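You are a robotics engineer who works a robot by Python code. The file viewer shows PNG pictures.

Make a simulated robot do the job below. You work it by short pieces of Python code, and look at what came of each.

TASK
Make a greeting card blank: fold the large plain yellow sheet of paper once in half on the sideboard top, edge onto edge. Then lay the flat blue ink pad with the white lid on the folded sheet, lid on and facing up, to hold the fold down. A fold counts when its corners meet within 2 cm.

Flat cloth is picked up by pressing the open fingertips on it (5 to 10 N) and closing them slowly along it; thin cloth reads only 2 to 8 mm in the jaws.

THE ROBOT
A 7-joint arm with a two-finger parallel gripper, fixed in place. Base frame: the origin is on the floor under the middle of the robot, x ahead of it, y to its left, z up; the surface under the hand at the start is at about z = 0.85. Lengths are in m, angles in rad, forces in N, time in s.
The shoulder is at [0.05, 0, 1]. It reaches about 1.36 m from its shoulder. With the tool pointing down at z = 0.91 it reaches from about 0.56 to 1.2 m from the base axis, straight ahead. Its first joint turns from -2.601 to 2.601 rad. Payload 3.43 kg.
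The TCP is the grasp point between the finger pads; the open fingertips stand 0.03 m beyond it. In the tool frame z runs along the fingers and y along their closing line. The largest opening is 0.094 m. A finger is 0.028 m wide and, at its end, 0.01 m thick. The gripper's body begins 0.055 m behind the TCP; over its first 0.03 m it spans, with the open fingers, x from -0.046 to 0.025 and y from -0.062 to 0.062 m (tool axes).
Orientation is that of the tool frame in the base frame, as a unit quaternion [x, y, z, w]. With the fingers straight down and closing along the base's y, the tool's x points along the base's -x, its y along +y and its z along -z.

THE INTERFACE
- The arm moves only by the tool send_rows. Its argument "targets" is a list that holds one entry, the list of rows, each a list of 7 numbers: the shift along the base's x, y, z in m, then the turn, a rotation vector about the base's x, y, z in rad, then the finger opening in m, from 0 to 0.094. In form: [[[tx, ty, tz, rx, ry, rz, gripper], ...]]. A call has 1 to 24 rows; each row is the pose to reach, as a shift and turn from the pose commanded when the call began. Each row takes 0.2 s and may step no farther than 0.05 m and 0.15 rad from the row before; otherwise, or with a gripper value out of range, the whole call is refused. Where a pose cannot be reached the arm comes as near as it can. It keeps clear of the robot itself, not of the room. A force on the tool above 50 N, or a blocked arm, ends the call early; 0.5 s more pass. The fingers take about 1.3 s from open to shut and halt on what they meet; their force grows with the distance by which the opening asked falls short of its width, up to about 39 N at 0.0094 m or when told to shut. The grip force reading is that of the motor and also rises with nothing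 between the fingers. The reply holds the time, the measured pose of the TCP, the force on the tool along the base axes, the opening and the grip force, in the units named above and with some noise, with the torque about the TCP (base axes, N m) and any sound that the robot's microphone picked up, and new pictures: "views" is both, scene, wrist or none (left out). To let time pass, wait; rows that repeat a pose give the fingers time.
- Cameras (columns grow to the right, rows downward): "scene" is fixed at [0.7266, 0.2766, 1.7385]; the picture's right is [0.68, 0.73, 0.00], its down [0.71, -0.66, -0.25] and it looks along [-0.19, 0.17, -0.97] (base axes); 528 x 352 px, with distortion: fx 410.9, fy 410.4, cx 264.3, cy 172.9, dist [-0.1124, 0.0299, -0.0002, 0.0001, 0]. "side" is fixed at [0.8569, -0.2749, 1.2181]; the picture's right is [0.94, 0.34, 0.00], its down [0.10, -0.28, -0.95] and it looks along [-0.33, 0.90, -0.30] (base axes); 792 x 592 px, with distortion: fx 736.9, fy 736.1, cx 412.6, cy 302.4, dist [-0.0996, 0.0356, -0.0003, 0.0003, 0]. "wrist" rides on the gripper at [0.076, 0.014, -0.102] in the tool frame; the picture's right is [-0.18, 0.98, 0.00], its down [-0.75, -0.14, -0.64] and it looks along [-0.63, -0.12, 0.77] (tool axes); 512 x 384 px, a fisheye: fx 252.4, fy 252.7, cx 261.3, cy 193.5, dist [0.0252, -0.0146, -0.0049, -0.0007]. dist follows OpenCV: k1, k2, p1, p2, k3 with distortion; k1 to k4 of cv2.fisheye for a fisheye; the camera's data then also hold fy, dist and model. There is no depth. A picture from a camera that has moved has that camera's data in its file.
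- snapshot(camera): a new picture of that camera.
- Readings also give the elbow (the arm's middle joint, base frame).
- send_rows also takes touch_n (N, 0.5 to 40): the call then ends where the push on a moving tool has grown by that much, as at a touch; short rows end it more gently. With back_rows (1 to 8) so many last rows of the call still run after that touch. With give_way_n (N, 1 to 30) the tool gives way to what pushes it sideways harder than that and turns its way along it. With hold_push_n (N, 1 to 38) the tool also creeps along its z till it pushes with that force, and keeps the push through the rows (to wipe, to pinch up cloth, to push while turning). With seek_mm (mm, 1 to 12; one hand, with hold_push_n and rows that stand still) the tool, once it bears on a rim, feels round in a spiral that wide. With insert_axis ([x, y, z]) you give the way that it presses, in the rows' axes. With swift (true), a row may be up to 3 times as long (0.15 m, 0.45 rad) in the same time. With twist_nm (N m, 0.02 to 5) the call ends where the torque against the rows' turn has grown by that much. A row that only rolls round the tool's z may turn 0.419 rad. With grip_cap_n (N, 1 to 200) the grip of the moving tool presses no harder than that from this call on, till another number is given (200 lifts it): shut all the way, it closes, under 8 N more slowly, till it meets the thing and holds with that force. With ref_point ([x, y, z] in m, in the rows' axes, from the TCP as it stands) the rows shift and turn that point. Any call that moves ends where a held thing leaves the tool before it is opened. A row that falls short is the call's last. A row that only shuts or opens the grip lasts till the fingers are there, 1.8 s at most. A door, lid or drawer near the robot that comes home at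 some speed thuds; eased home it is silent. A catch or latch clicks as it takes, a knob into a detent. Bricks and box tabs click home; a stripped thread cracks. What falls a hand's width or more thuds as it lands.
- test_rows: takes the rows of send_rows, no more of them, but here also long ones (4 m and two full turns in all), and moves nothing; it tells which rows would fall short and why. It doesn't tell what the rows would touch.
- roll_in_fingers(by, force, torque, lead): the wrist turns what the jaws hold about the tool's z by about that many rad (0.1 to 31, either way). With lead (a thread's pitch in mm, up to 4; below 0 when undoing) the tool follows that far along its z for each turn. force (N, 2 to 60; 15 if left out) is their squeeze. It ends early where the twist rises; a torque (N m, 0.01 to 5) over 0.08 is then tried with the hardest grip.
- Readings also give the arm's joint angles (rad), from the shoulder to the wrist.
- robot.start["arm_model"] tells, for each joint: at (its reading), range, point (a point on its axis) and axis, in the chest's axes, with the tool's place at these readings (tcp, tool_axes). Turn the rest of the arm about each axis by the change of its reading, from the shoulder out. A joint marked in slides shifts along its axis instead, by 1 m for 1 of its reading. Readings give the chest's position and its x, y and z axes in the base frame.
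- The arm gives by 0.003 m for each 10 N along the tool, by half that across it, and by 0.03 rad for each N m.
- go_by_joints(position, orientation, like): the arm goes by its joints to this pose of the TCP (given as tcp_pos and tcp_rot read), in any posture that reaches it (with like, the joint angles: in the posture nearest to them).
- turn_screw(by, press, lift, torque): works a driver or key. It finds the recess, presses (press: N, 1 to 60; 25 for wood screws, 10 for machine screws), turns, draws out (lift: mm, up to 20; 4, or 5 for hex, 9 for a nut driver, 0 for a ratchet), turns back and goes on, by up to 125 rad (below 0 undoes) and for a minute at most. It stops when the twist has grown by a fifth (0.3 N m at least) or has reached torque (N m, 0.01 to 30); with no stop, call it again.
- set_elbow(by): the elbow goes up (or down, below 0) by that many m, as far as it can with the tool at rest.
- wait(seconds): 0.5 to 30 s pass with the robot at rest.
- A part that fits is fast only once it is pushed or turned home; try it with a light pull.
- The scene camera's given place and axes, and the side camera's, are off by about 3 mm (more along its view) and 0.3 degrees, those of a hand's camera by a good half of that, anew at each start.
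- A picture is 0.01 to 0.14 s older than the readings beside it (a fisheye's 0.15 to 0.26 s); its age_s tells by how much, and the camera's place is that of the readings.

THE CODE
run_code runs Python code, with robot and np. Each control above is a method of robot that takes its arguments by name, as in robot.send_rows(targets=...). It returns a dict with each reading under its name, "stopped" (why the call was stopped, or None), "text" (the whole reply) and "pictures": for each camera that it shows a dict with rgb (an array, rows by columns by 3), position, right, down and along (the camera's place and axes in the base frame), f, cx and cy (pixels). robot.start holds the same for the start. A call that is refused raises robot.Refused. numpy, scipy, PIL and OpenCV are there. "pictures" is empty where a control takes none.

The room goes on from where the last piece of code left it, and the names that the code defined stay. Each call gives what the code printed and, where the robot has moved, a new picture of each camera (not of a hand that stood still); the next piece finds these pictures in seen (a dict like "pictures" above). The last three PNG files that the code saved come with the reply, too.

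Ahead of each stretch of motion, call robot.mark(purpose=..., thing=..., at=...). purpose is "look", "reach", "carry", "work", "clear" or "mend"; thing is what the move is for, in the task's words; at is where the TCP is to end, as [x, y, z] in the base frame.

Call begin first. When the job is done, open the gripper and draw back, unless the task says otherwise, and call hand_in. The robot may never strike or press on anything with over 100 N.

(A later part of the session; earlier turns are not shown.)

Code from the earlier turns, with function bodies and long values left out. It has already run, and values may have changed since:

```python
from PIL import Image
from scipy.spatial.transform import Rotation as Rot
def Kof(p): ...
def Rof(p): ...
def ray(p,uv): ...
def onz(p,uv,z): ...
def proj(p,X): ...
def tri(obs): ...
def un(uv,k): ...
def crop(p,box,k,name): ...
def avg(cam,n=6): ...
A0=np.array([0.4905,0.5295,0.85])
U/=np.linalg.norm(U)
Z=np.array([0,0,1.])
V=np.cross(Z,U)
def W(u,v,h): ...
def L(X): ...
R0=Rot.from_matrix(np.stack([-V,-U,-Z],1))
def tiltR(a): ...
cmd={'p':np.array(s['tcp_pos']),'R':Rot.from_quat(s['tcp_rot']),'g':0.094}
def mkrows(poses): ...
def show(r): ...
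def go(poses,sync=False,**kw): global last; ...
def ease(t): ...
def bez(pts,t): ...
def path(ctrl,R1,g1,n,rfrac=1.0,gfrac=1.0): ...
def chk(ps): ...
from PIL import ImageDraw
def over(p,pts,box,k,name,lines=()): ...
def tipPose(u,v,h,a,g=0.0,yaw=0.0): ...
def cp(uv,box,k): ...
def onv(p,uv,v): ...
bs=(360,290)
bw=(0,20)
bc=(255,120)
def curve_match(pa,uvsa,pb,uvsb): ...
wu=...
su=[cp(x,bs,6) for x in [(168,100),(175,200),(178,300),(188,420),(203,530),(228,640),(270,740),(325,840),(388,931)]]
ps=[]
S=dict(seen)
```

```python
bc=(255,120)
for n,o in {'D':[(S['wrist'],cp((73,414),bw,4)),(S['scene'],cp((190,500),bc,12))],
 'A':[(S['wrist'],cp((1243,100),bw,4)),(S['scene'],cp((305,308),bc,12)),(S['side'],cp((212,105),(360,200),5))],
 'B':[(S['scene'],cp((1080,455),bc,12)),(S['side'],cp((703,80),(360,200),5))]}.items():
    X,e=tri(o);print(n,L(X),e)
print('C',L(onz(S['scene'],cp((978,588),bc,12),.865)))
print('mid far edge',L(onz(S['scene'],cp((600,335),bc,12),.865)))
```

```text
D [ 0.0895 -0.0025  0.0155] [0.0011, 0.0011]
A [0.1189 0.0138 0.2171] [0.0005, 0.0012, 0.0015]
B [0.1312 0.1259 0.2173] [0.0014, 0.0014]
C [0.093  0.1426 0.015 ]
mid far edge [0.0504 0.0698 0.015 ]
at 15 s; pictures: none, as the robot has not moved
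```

```python
from scipy.optimize import minimize
import time
def simrod(pathf,mu,Lg=0.07,Ltot=0.168,n=28,steps=50,stiff=3.0):
    ds=Ltot/n; sarr=np.arange(n)*ds
    Bk=1+(stiff-1)*np.exp(-(sarr/0.04)**2); Bk[0]*=2
    wg=1/Lg**3; kc=2e9*ds
    u0,h0,a0=pathf(0); th=np.full(n,-np.radians(a0)); out=[]
    xprev=u0+ds*np.cumsum(np.cos(th)); Nn=np.zeros(n)
    T=np.tril(np.ones((n,n))); Dm=np.eye(n)-np.eye(n,k=-1)
    for k in range(steps+1):
        u0,h0,a0=pathf(k/steps); c=-np.radians(a0)
        for it in range(4):
            def f(th,hess=False):
                x=u0+ds*np.cumsum(np.cos(th));y=h0+ds*np.cumsum(np.sin(th))
                d=Dm@th;d[0]-=c
                pen=np.minimum(y,0);dx=x-xprev;e=1e-4;q=np.sqrt(dx*dx+e*e)
                E=.5*np.sum(Bk*d*d)/ds+wg*ds*y.sum()+.5*kc*np.sum(pen**2)+mu*np.sum(Nn*q)
                if not hess: return E
                gx=mu*Nn*dx/q;gy=wg*ds+kc*pen
                Jx=T*(-ds*np.sin(th));Jy=T*(ds*np.cos(th))
                g=Dm.T@(Bk*d)/ds+Jx.T@gx+Jy.T@gy
                H=Dm.T@(Bk[:,None]*Dm)/ds+Jx.T@((mu*Nn/q)[:,None]*Jx)+Jy.T@((kc*(y<0))[:,None]*Jy)
                return E,g,H
            for j in range(60):
                E,g,H=f(th,True);st=-np.linalg.solve(H,g);al=1
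                while f(th+al*st)>E and al>1e-4: al*=.5
                th=th+al*st
                if np.abs(al*st).max()<1e-5: break
            y=h0+ds*np.cumsum(np.sin(th));Nn=.5*Nn+.5*(-kc*np.minimum(y,0))
        xprev=u0+ds*np.cumsum(np.cos(th));out.append((np.r_[u0,xprev],np.r_[h0,y],a0))
    return out
from scipy.interpolate import PchipInterpolator
def mk(way):
    way=np.array(way,float);f=PchipInterpolator(np.linspace(0,1,len(way)),way);return lambda t:f(t)
def draw(res,name):
    im=Image.new('RGB',(1500,330*((len(res)+2)//3)),'white');d=ImageDraw.Draw(im)
    for i,(lab,o) in enumerate(res):
        ox=(i%3)*500+120;oy=(i//3)*330+315
        d.text((ox-100,oy-300),lab,fill='black');d.line([(ox-100,oy),(ox+370,oy)],fill='gray')
        for x,y,a in o[::5]: d.line([(ox+p*1600,oy-q*1600) for p,q in zip(x,y)],fill='blue')
    im.save(name)
res=[];t0=time.time()
for ae in (15,0,-20):
  for mu in (0.25,0.5,0.9):
    way=[(0.11,0.18,100),(0.13,0.14,92),(0.135,0.11,55),(0.135,0.08,15),(0.135,0.04,ae),(0.135,0.004,ae)]
    o=simrod(mk(way),mu);res.append((f'{ae} {mu}',o));print(ae,mu,np.array([q[0][-1]-q[0][0] for q in o[::5]]).round(3),round(time.time()-t0,1))
draw(res,'sim.png')
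```

```text
15 0.25 [-0.015 -0.022 -0.029 -0.033 -0.046 -0.045 -0.035 -0.034 -0.034 -0.019  0.168] 0.7
15 0.5 [-0.015 -0.022 -0.029 -0.033 -0.046 -0.046 -0.043 -0.043 -0.043 -0.042 -0.037] 1.0
15 0.9 [-0.015 -0.022 -0.029 -0.033 -0.046 -0.046 -0.045 -0.045 -0.045 -0.045 -0.045] 1.2
0 0.25 [-0.015 -0.022 -0.029 -0.033 -0.046 -0.046 -0.038 -0.037 -0.036 -0.011  0.05 ] 2.1
0 0.5 [-0.015 -0.022 -0.029 -0.033 -0.046 -0.046 -0.045 -0.045 -0.044 -0.044 -0.036] 2.5
0 0.9 [-0.015 -0.022 -0.029 -0.033 -0.046 -0.046 -0.046 -0.045 -0.045 -0.045 -0.045] 2.7
-20 0.25 [-0.015 -0.022 -0.029 -0.033 -0.046 -0.046 -0.038 -0.015  0.001  0.01   0.044] 3.7
-20 0.5 [-0.015 -0.022 -0.029 -0.033 -0.046 -0.046 -0.045 -0.034 -0.028 -0.028 -0.025] 4.5
-20 0.9 [-0.015 -0.022 -0.029 -0.033 -0.046 -0.046 -0.046 -0.045 -0.044 -0.044 -0.044] 4.8
at 15 s; pictures: sim.png
```

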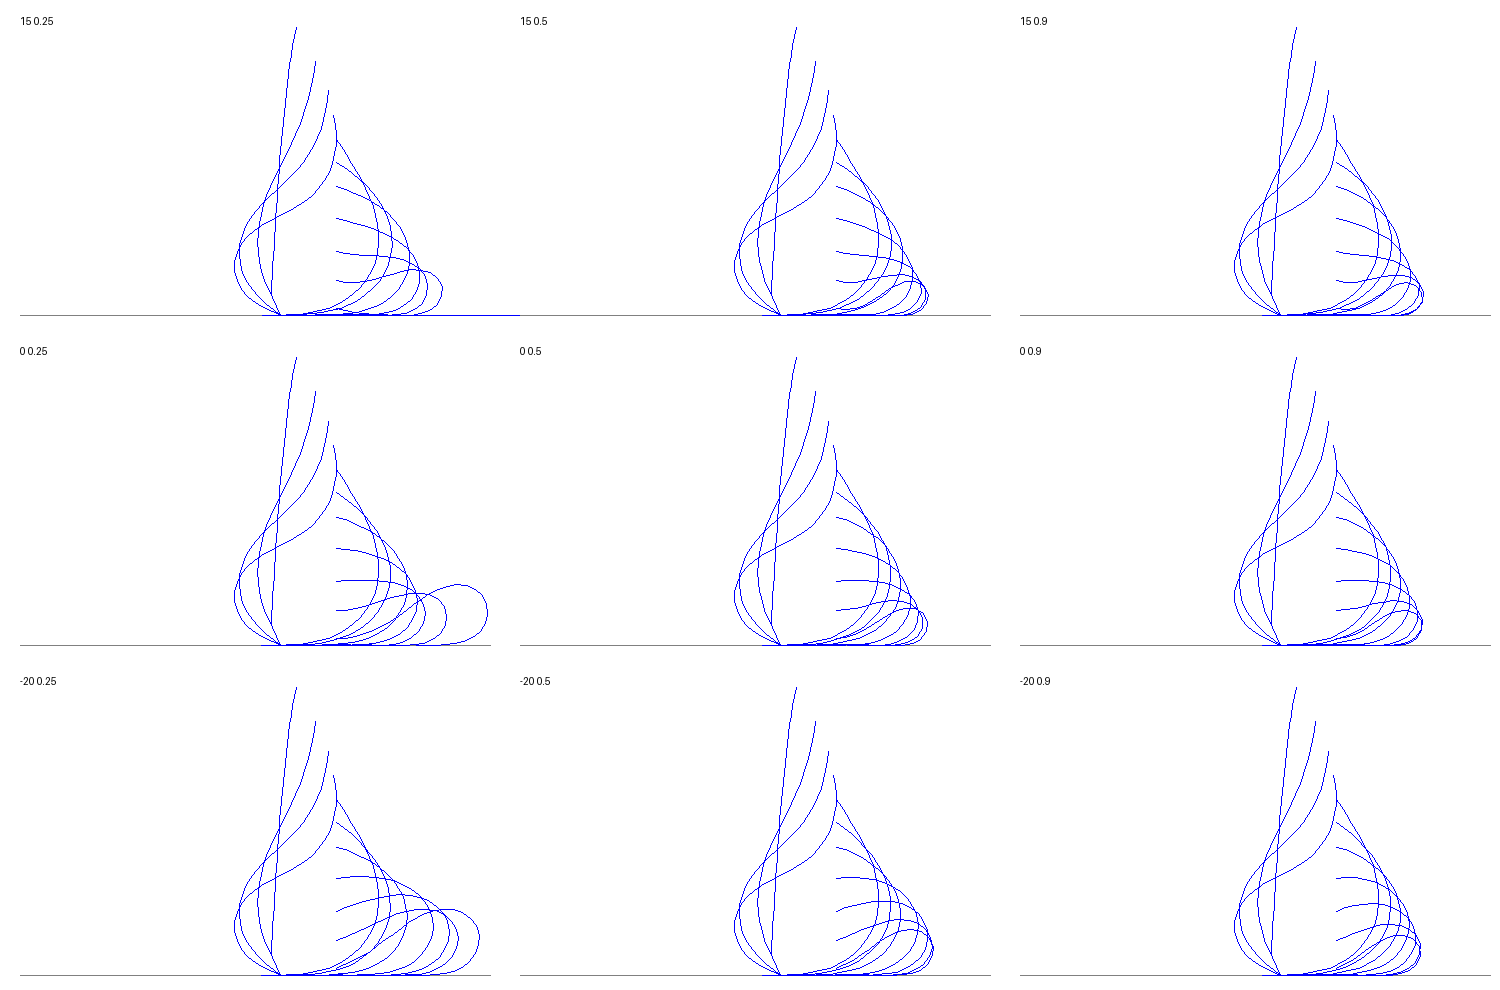

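```python
res=[]
for Lg in (0.07,0.11):
  for mu in (0.2,0.4,0.9):
    way=[(0.11,0.183,100),(0.135,0.165,101),(0.165,0.148,90),(0.168,0.125,68),(0.158,0.095,48),(0.15,0.06,35),(0.147,0.03,30),(0.147,0.005,30)]
    o=simrod(mk(way),mu,Lg=Lg,steps=70);res.append((f'{Lg} {mu}',o));print(Lg,mu,np.array([q[0][-1] for q in o[::5]]).round(3))
draw(res,'sim.png')
```

```text
0.07 0.2 [0.095 0.105 0.104 0.098 0.101 0.1   0.101 0.101 0.101 0.1   0.099 0.099 0.1   0.312 0.314]
0.07 0.4 [0.095 0.105 0.113 0.112 0.111 0.11  0.11  0.11  0.109 0.109 0.109 0.109 0.109 0.11  0.139]
0.07 0.9 [0.095 0.105 0.113 0.112 0.112 0.112 0.112 0.112 0.112 0.111 0.111 0.111 0.111 0.112 0.112]
0.11 0.2 [0.087 0.096 0.103 0.097 0.099 0.099 0.099 0.1   0.099 0.099 0.098 0.098 0.107 0.312 0.314]
0.11 0.4 [0.087 0.096 0.104 0.102 0.101 0.101 0.101 0.101 0.101 0.1   0.1   0.1   0.101 0.101 0.156]
0.11 0.9 [0.087 0.096 0.106 0.106 0.106 0.106 0.106 0.105 0.105 0.105 0.105 0.105 0.105 0.105 0.106]
at 15 s; pictures: sim.png
```

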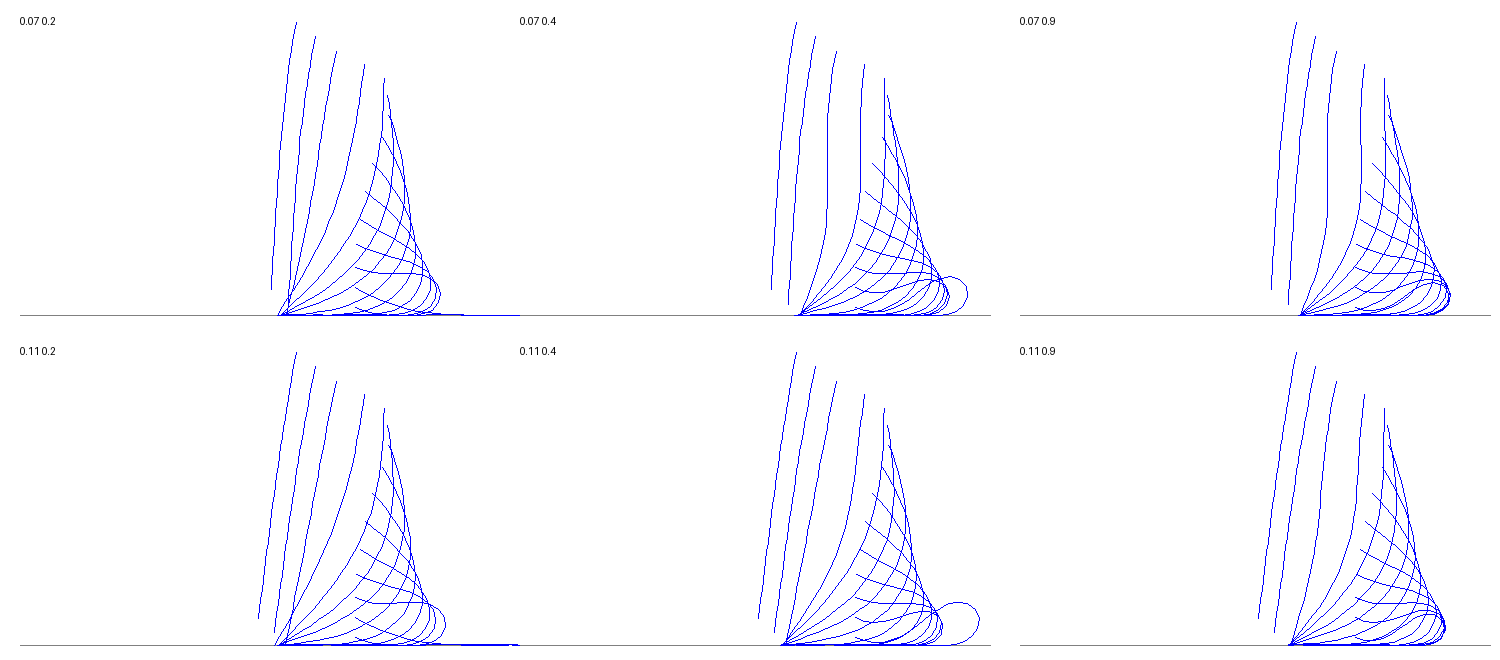

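```python
f=mk([(0.11,0.185,100),(0.133,0.168,103),(0.165,0.150,92),(0.170,0.130,74),(0.165,0.112,58)])
ps=[]
for i in range(1,15):
    t=i/14;t=.5*t+.5*ease(t)
    u,h,a=f(t);ps.append(tipPose(u,0.072,h,a))
chk(ps);print(robot.test_rows(targets=[mkrows(ps)])['text'])
robot.mark(purpose='work',thing='large plain yellow sheet of paper',at=list(map(float,ps[-1][0])))
r=go(ps)
```

```text
max step 0.01436771635850015 0.11668616892024647
would fall short: row 5, 6, 10, 11, 12, 13, 14 (row 5: the arm would meet the robot's body; short by 0.013 m and 0.017 rad; no clear posture reaches the last pose from here; it does with the tool turned by [0.192, 0.175, 0.0] rad about the base axes)
t 16.3 stop None tcp [0.6529, 0.4558, 1.0079] tipL [0.1342 0.0714 0.1646] F [0.3, -0.1, 0.5] T [-0.01, -0.01, -0.01] w 0.0017 gf 39.1 q [-0.403, 1.525, 0.148, 0.148, 1.794, -1.901, 0.03]
at 16 s; pictures: scene, wrist, side
```

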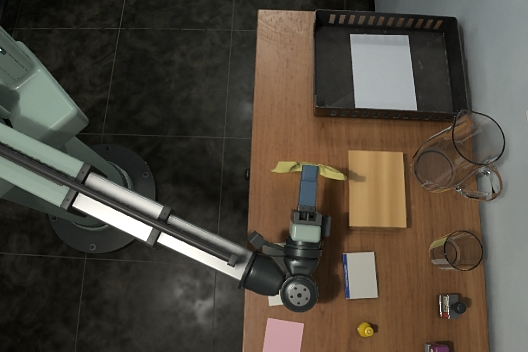

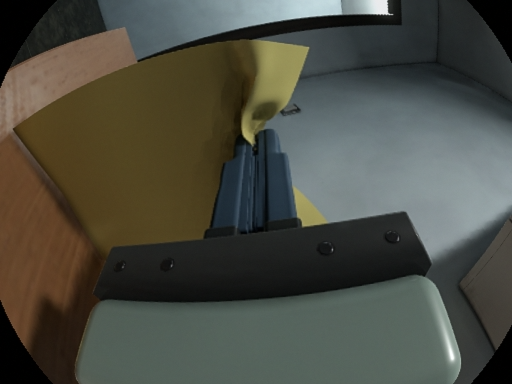

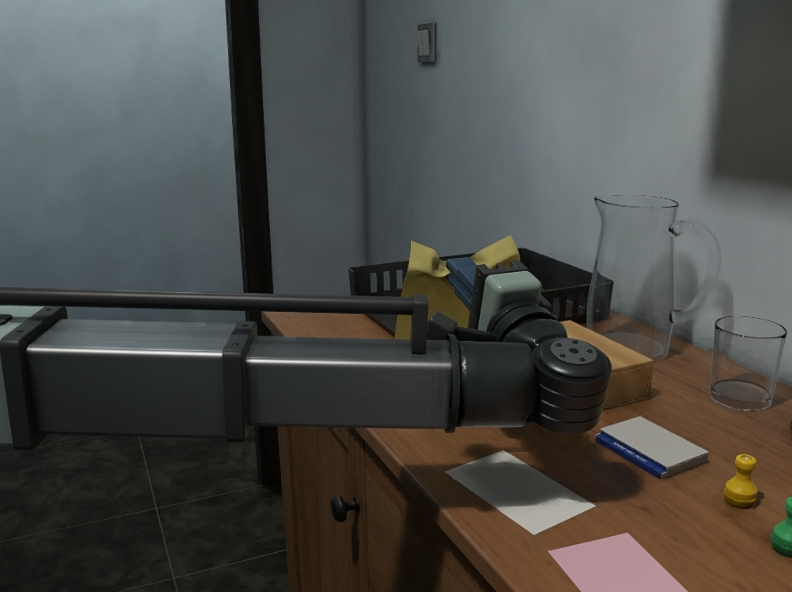

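```python
print(last['text'])
S=dict(seen)
crop(S['scene'],(255,130,370,210),12,'p_sc.png');crop(S['wrist'],(0,20,380,320),4,'p_wr.png')
Rm=Rot.from_quat(last['tcp_rot']);print('tilt',np.degrees((Rm*R0.inv()).as_rotvec())@np.stack([U,V,Z],1))
print('D on table',L(onz(S['wrist'],(13,129),.8515)))
```

```text
time_s: 16.3
tcp_pos: [0.6529, 0.4558, 1.0079]
tcp_rot: [-0.222, 0.582, 0.731, -0.28]
contact_force: [0.3, -0.1, 0.5]
torque: [-0.01, -0.01, -0.01]
width: 0.0017
grip_force: 39.1
joint angles: [-0.403, 1.525, 0.148, 0.148, 1.794, -1.901, 0.03]
elbow: [0.6896, 0.2703, 0.9693]
out of reach, approached as far as the arm can: row 5 (row 5: the arm would meet the robot's body; short by 0.013 m and 0.017 rad)
joints allow a turn about the tool's z of: [2.967, -2.967]
chest position: [-0.001, 0.0005, 0.9989]
chest axes: [[1.0, 0.0001, 0.0], [-0.0001, 1.0, 0.0], [0.0, 0.0, 1.0]]
tilt [  0.0991 102.9782  -0.1928]
D on table [0.1137 0.0003 0.0015]
at 16 s; pictures: p_sc.png, p_wr.png
```

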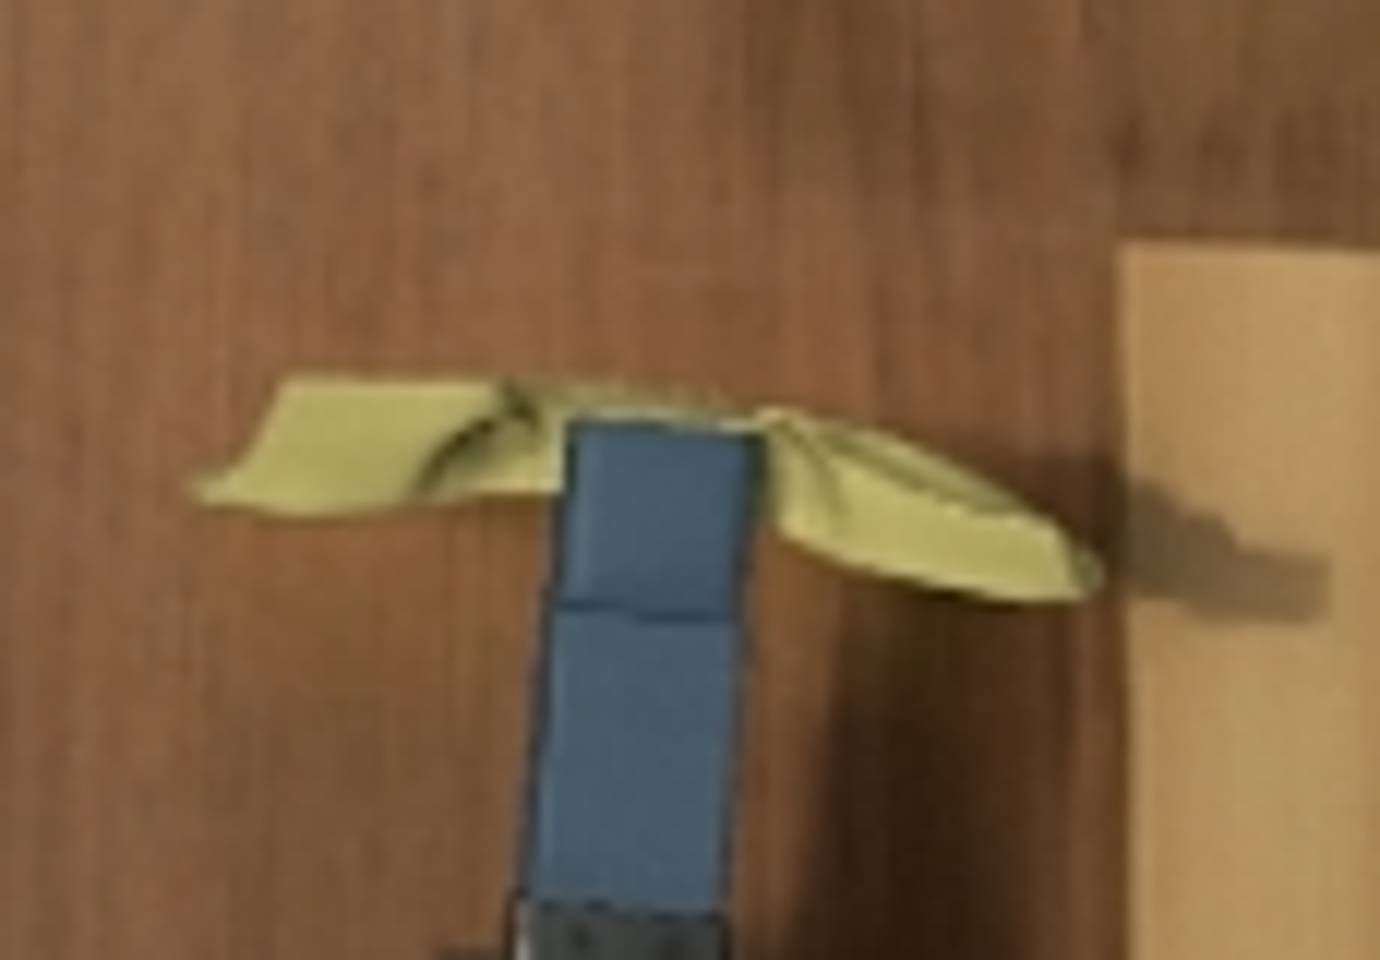

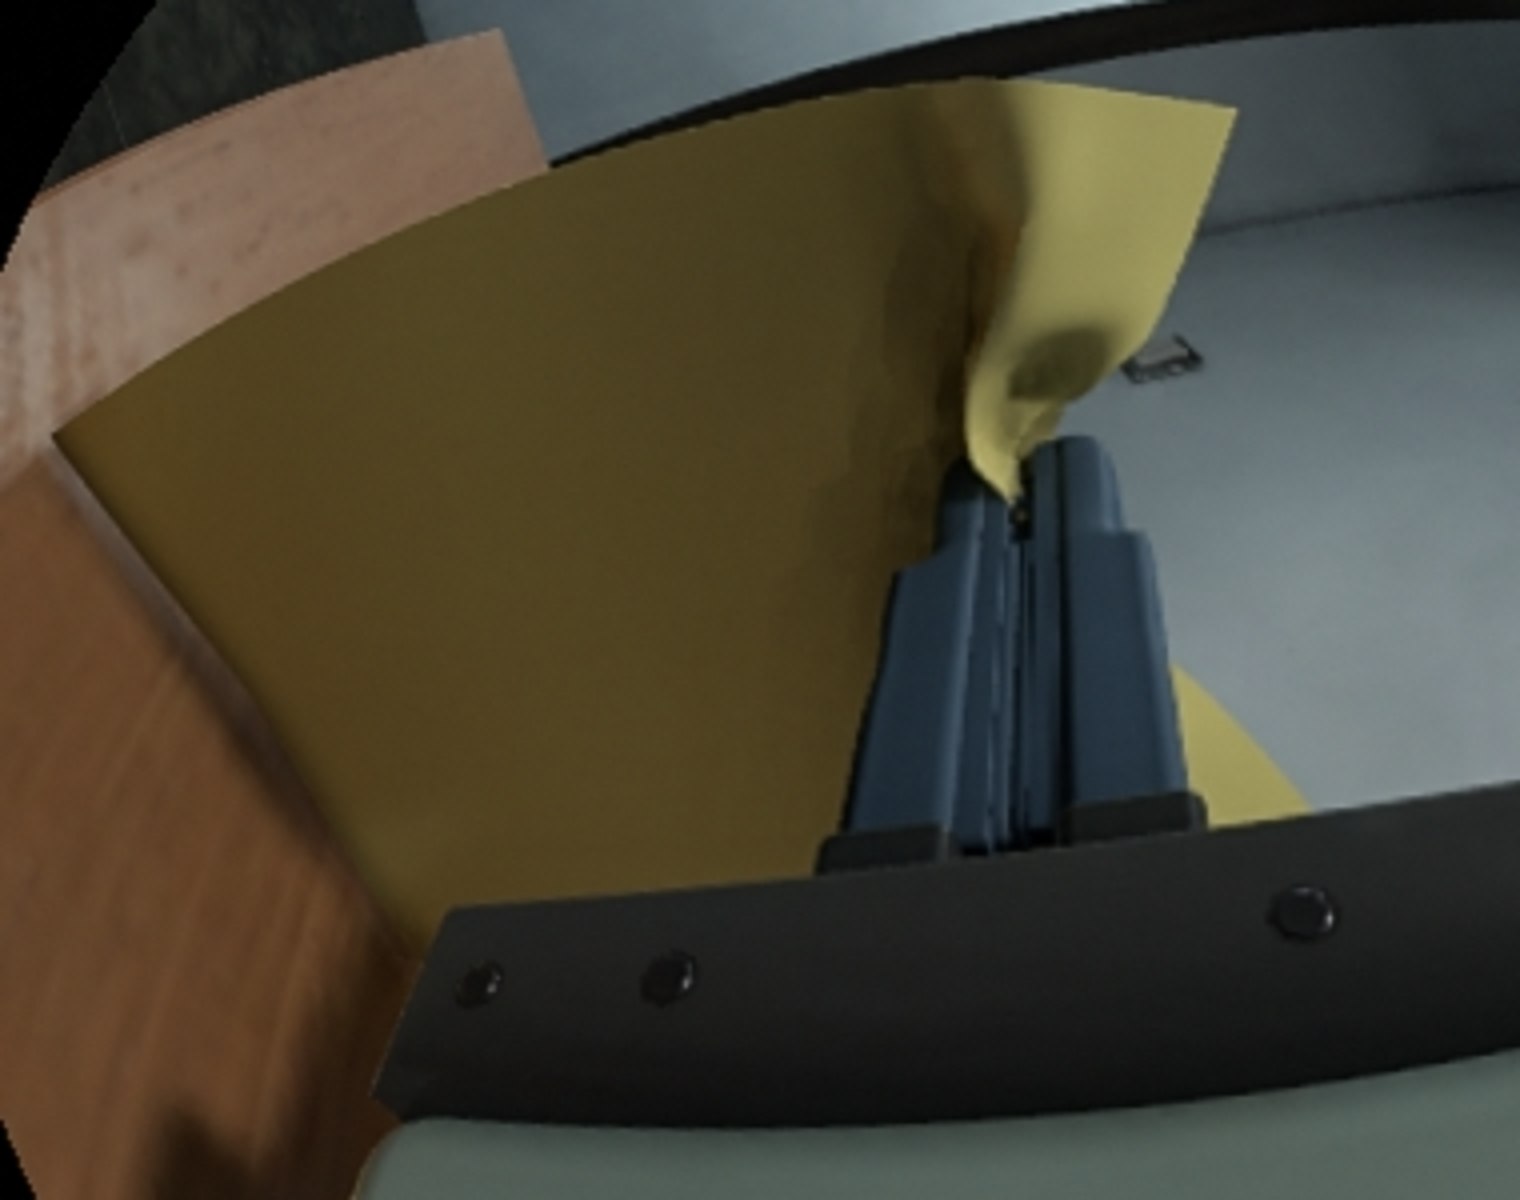

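```python
cmd['p']=np.array(last['tcp_pos']);cmd['R']=tiltR(np.radians(103))
def safe(ps,**kw):
    chk(ps);t=robot.test_rows(targets=[mkrows(ps)])['text']
    if 'every row is in reach' not in t: print('NOT SENT',t);return None
    return go(ps,**kw)
way=[(0.131,0.170,103.5),(0.118,0.173,105),(0.102,0.171,106.5),(0.091,0.165,107),(0.089,0.159,106.5),(0.093,0.155,102),(0.098,0.151,96),(0.101,0.146,90),(0.103,0.141,84),(0.103,0.134,77.5),(0.102,0.127,71),(0.100,0.118,64.5),(0.0985,0.111,60),(0.098,0.109,58)]
ps=[tipPose(u,0.072,h,a) for u,h,a in way]
robot.mark(purpose='mend',thing='large plain yellow sheet of paper',at=list(map(float,ps[-1][0])))
r=safe(ps)
```

```text
max step 0.016445735579785004 0.11344640137963163
t 19.6 stop None tcp [0.6259, 0.4872, 0.9766] tipL [0.0966 0.0723 0.1107] F [0.0, -0.1, 1.2] T [0.05, 0.01, 0.0] w 0.0016 gf 39.0 q [-0.483, 1.677, 0.141, 0.141, 1.019, -1.836, -0.047]
at 20 s; pictures: scene, wrist, side
```

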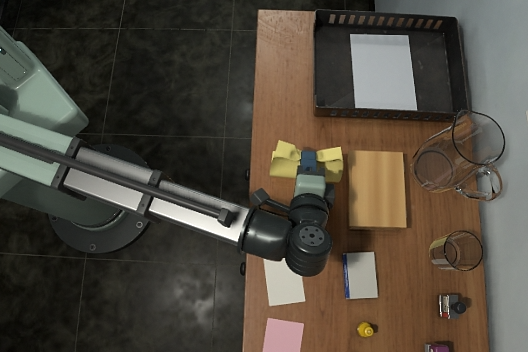

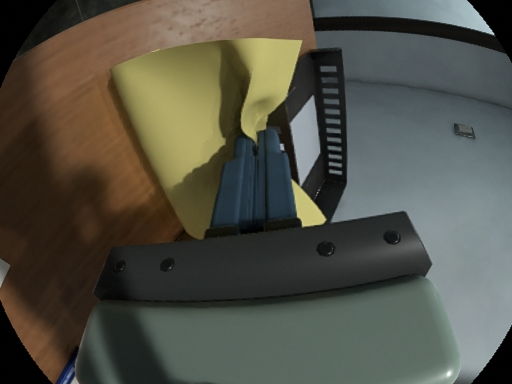

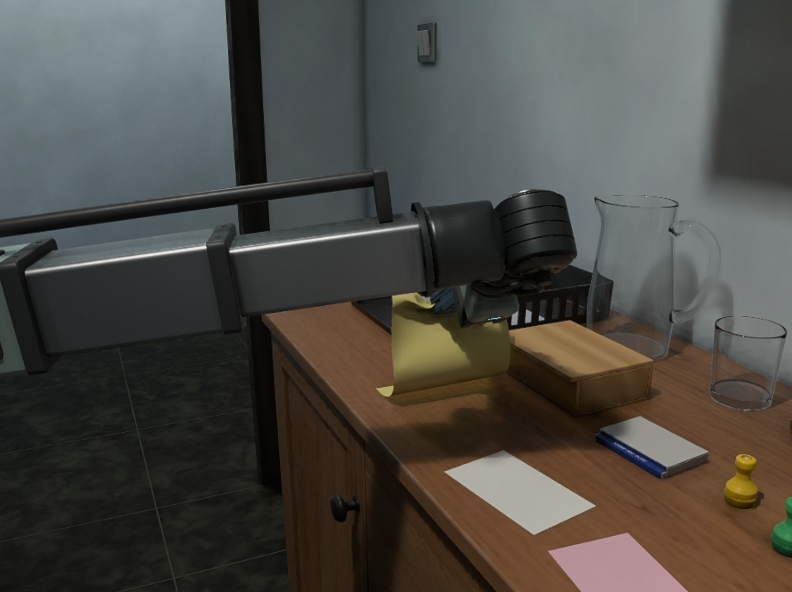

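```python
S=dict(seen)
crop(S['scene'],(255,120,370,200),12,'p_sc.png');crop(S['wrist'],(80,20,380,260),4,'p_wr.png');crop(S['side'],(360,280,540,420),7,'p_side.png')
```

```text
at 20 s; pictures: p_sc.png, p_wr.png, p_side.png
```

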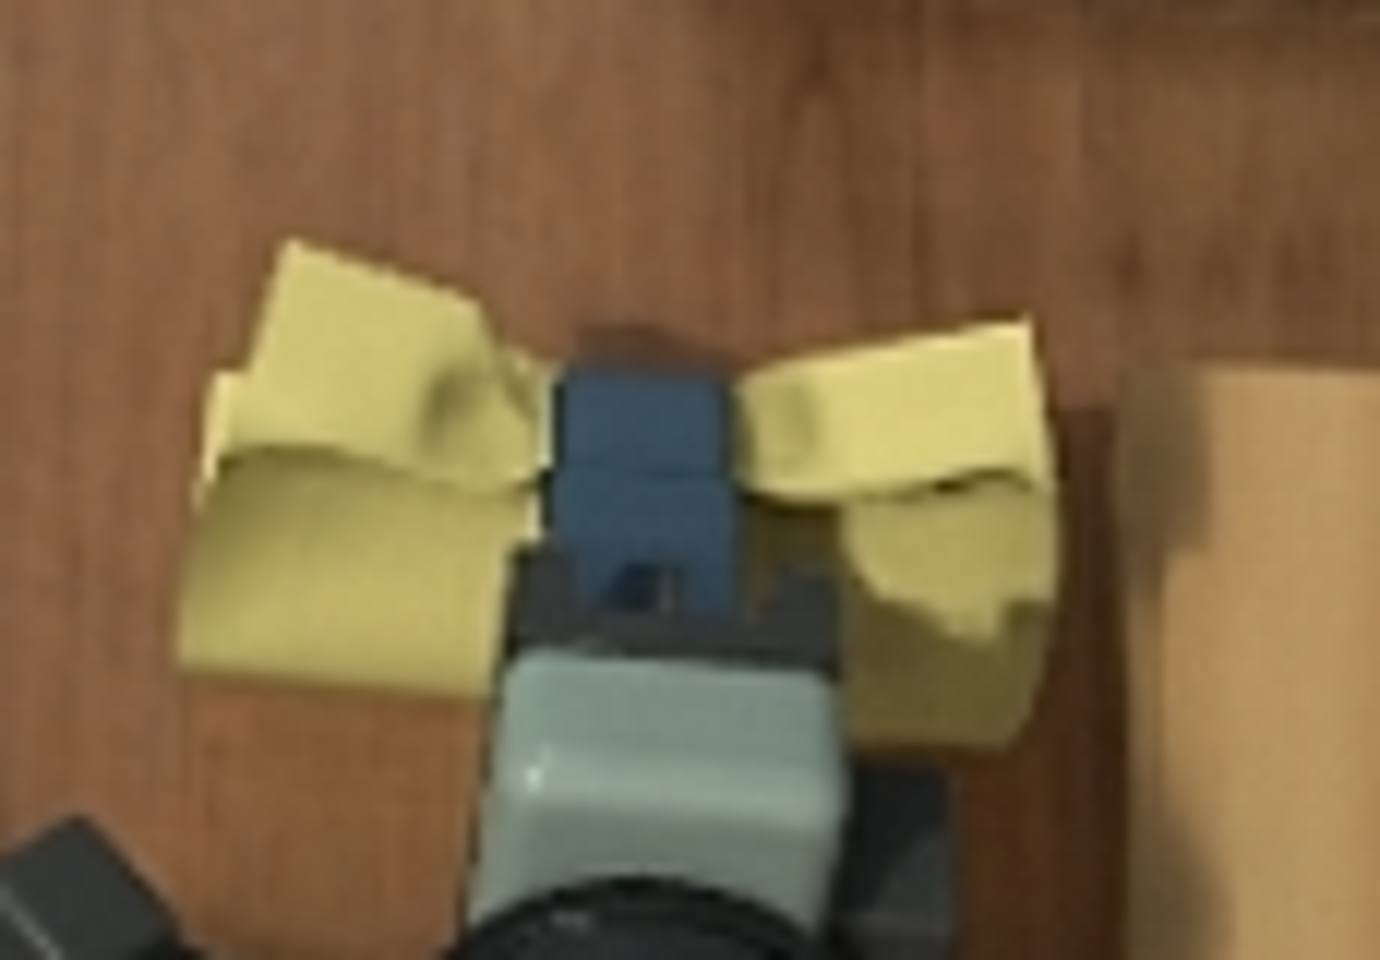

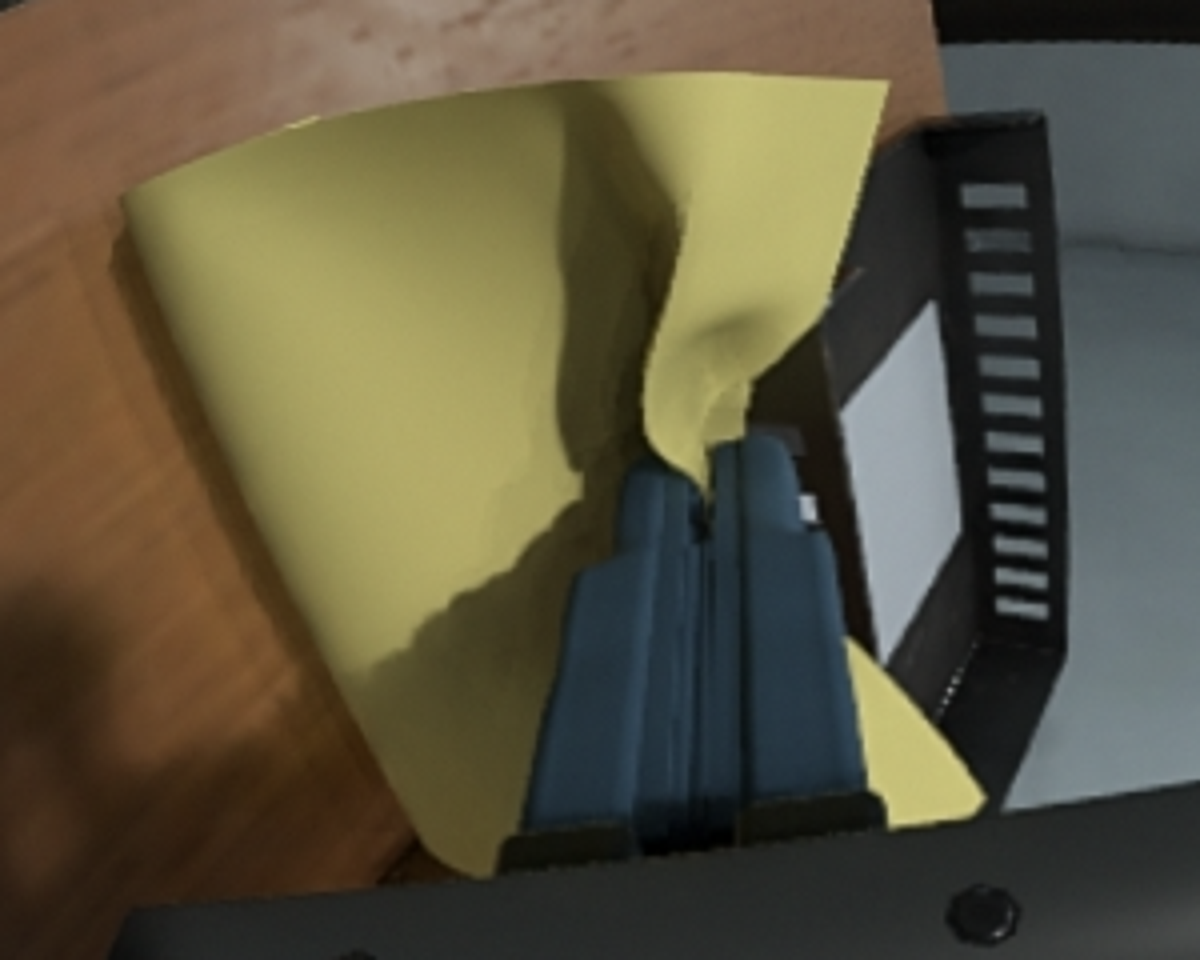

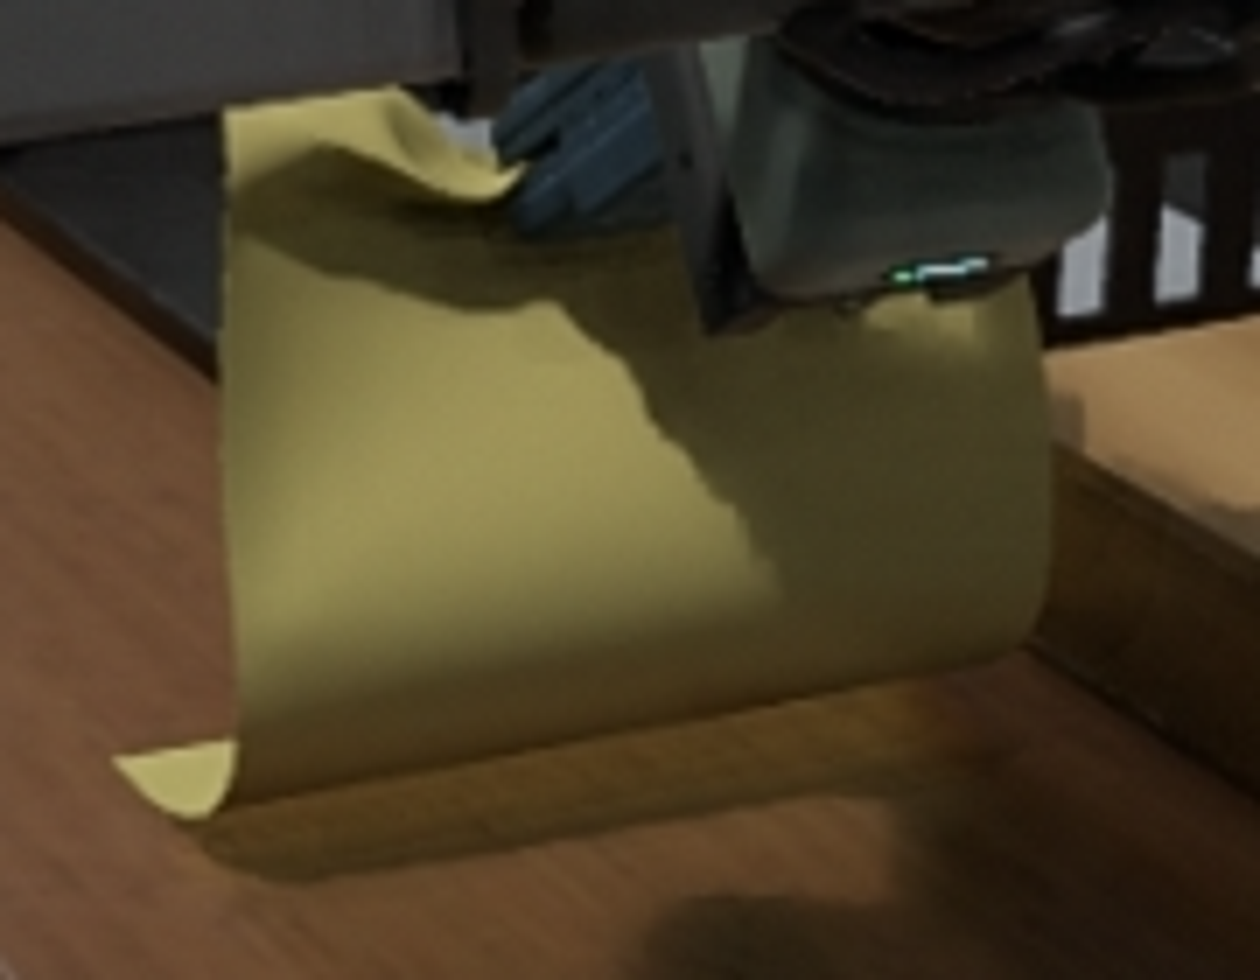

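```python
bs=(360,280);bw=(80,20);bc=(255,120)
print('D',L(onz(S['side'],cp((112,757),bs,7),.8515)),L(onz(S['scene'],cp((215,372),bc,12),.8515)),L(onz(S['wrist'],cp((322,116),bw,4),.8515)))
print('edge',L(onz(S['side'],cp((236,740),bs,7),.8515)))
print('A',L(tri([(S['scene'],cp((290,238),bc,12)),(S['wrist'],cp((890,80),bw,4))])[0]))
print('B',L(tri([(S['scene'],cp((1030,315),bc,12)),(S['wrist'],cp((988,800),bw,4))])[0]))
print('bulge',L(onz(S['scene'],cp((180,665),bc,12),.89)),L(onz(S['scene'],cp((1010,750),bc,12),.89)))
```

```text
D [0.0613 0.0022 0.0015] [ 0.0598 -0.0012  0.0015] [0.0648 0.0011 0.0015]
edge [0.0625 0.0248 0.0015]
A [0.0797 0.0102 0.1367]
B [0.0858 0.1286 0.1468]
bulge [ 0.1273 -0.0024  0.04  ] [0.1296 0.1457 0.04  ]
at 20 s; pictures: none, as the robot has not moved
```

```python
f=mk([(0.098,0.109,58),(0.103,0.083,43),(0.106,0.054,30),(0.107,0.025,20)])
ps=[]
for i in range(1,12):
    u,h,a=f(.4*i/11+.6*ease(i/11));ps.append(tipPose(u,0.072+0.002*i/11,h,a))
robot.mark(purpose='work',thing='large plain yellow sheet of paper',at=list(map(float,ps[-1][0])))
r=safe(ps)
S=dict(seen)
```

```text
max step 0.009066842644575435 0.0833175115920823
t 22.2 stop None tcp [0.624, 0.494, 0.9029] tipL [0.1056 0.0755 0.0247] F [0.7, 0.2, 0.6] T [0.01, 0.02, -0.05] w 0.0016 gf 38.3 q [-0.621, 1.691, 0.133, 0.133, 0.349, -1.721, -0.066]
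at 22 s; pictures: scene, wrist, side
```

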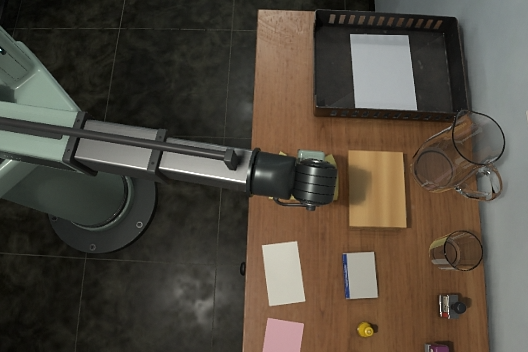

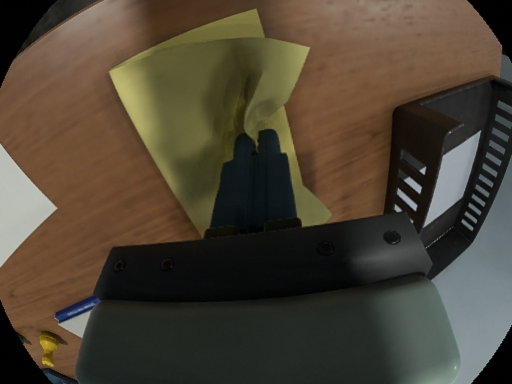

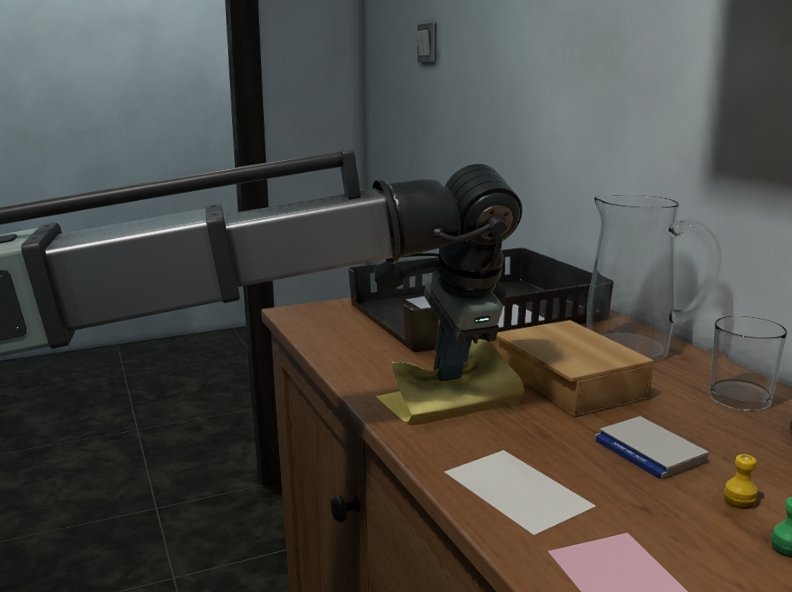

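```python
bs=(360,320);bw=(90,0)
crop(S['wrist'],(90,0,350,250),5,'p_wr.png');crop(S['side'],(360,320,540,440),8,'p_side.png')
print('D',L(onz(S['wrist'],(256.5,9),.8515)),L(onz(S['side'],(376.5,395.5),.8515)))
for uv in[(264,36),(285,108),(302,183)]: print(L(onz(S['wrist'],uv,.8515)))
```

```text
D [-0.0941 -0.0146  0.0015] [ 0.0832 -0.0043  0.0015]
[-0.0992  0.0241  0.0015]
[-0.1228  0.1418  0.0015]
[-0.1495  0.3136  0.0015]
at 22 s; pictures: p_wr.png, p_side.png
```

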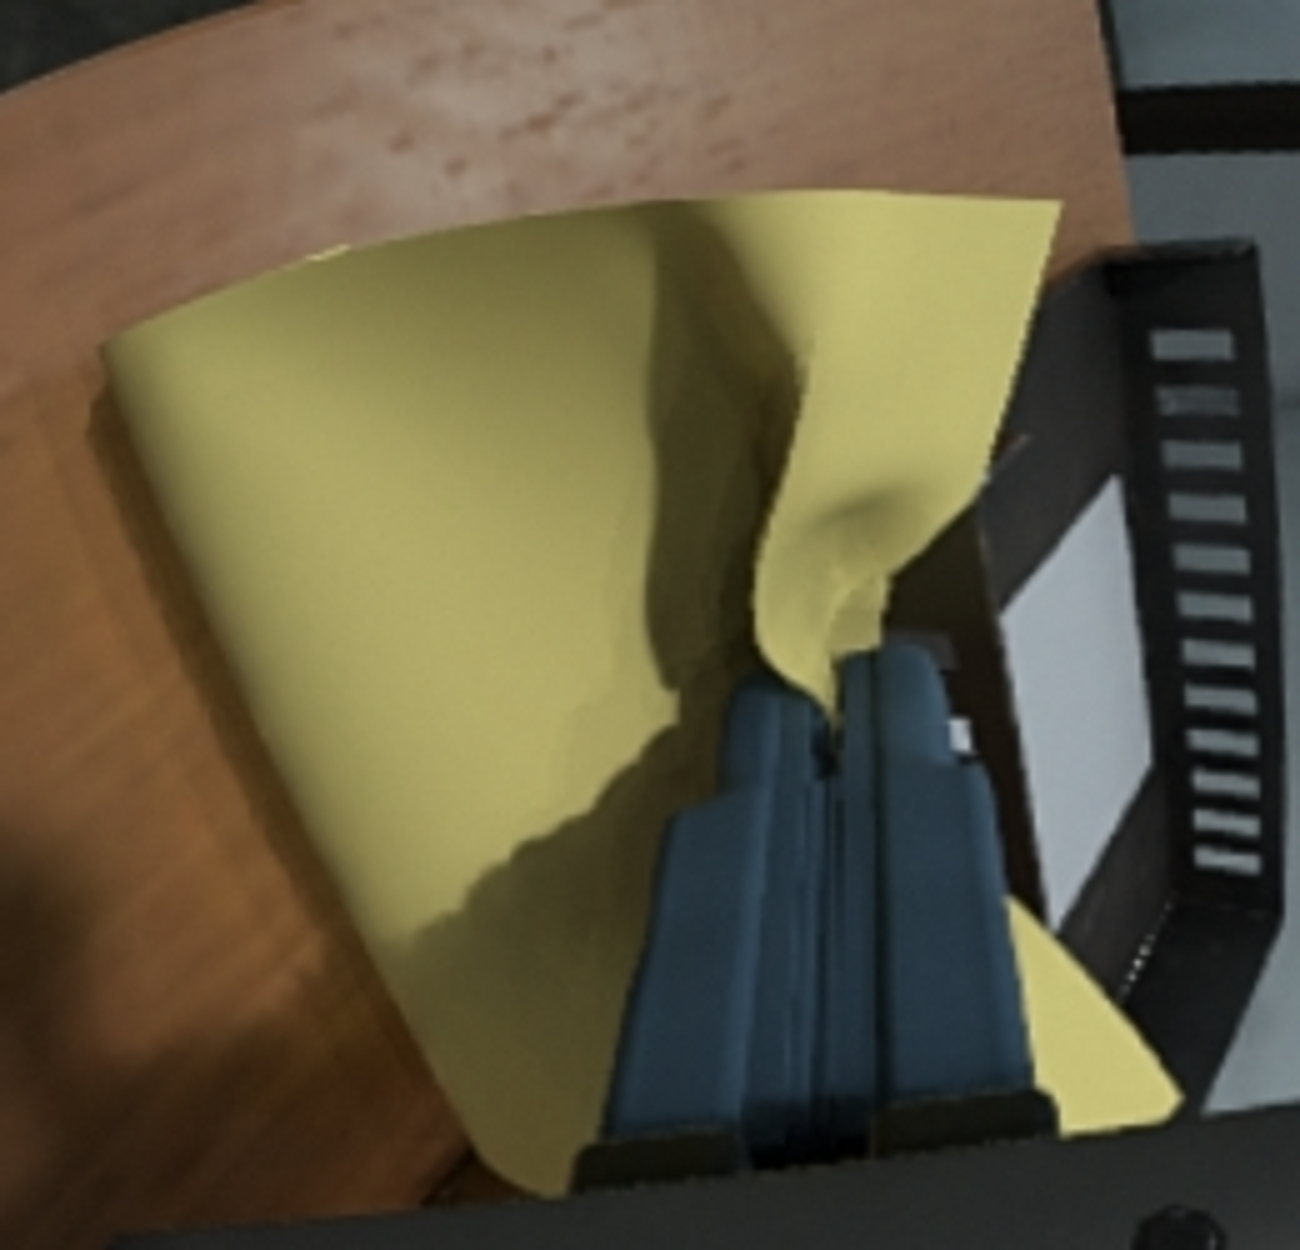

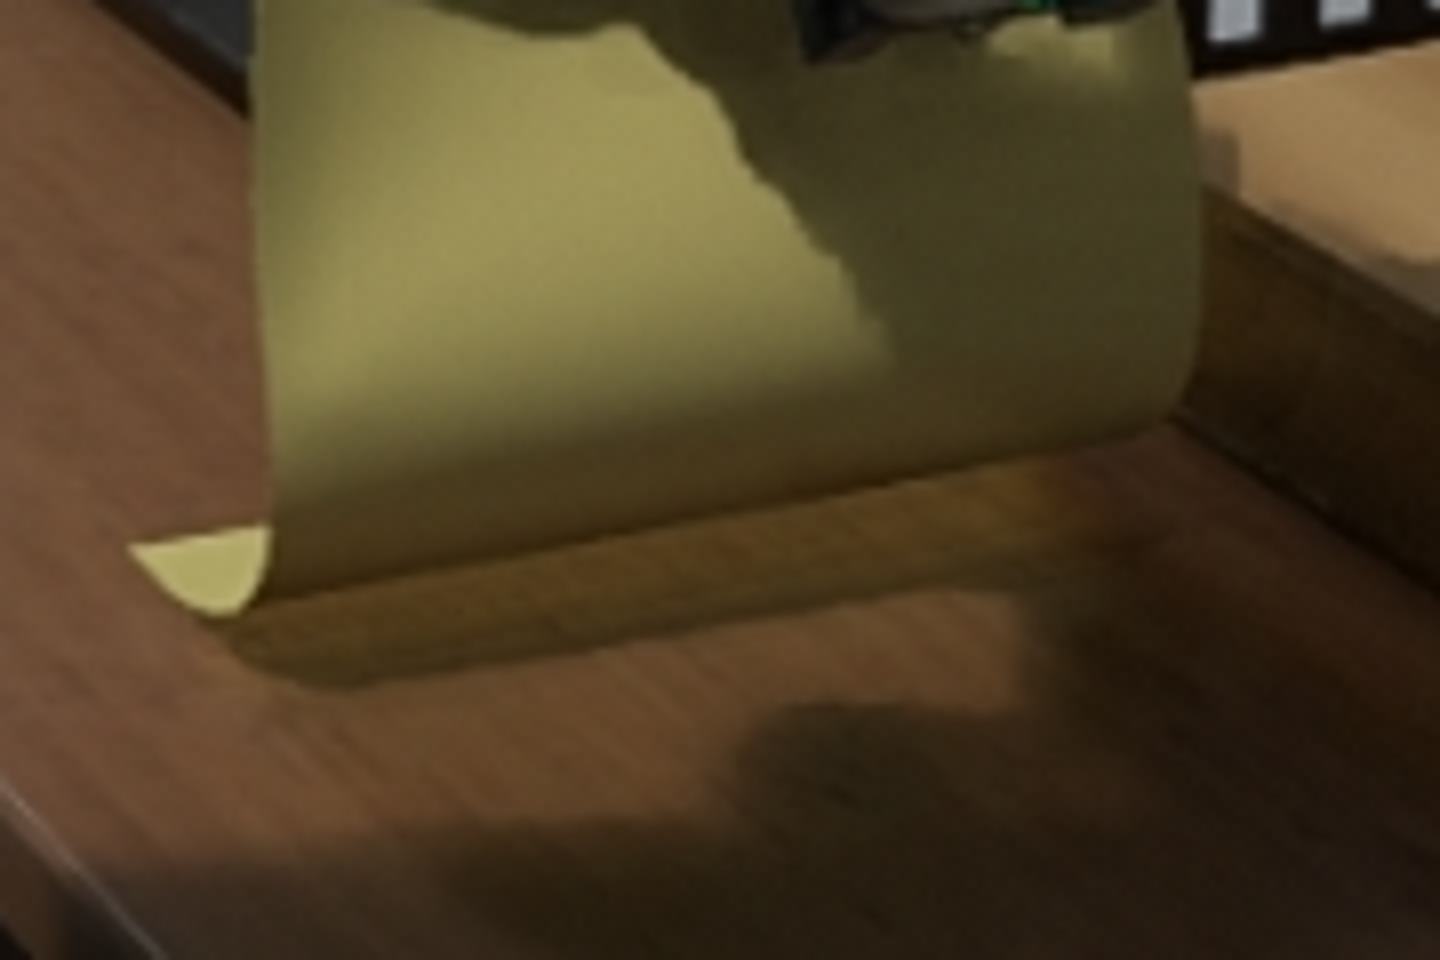

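```python
S=dict(seen)
crop(S['wrist'],(90,0,350,250),5,'p_wr.png');crop(S['side'],(360,320,540,440),8,'p_side.png')
print('D',L(onz(S['wrist'],(256.5,9),.8515)),L(onz(S['side'],(376.5,395.5),.8515)))
for uv in[(264,36),(285,108),(302,183)]: print(L(onz(S['wrist'],uv,.8515)))
```

```text
D [ 0.0835 -0.0074  0.0015] [ 0.0832 -0.0043  0.0015]
[0.0822 0.0104 0.0015]
[0.0763 0.0616 0.0015]
[0.0703 0.1307 0.0015]
at 22 s; pictures: p_wr.png, p_side.png
```

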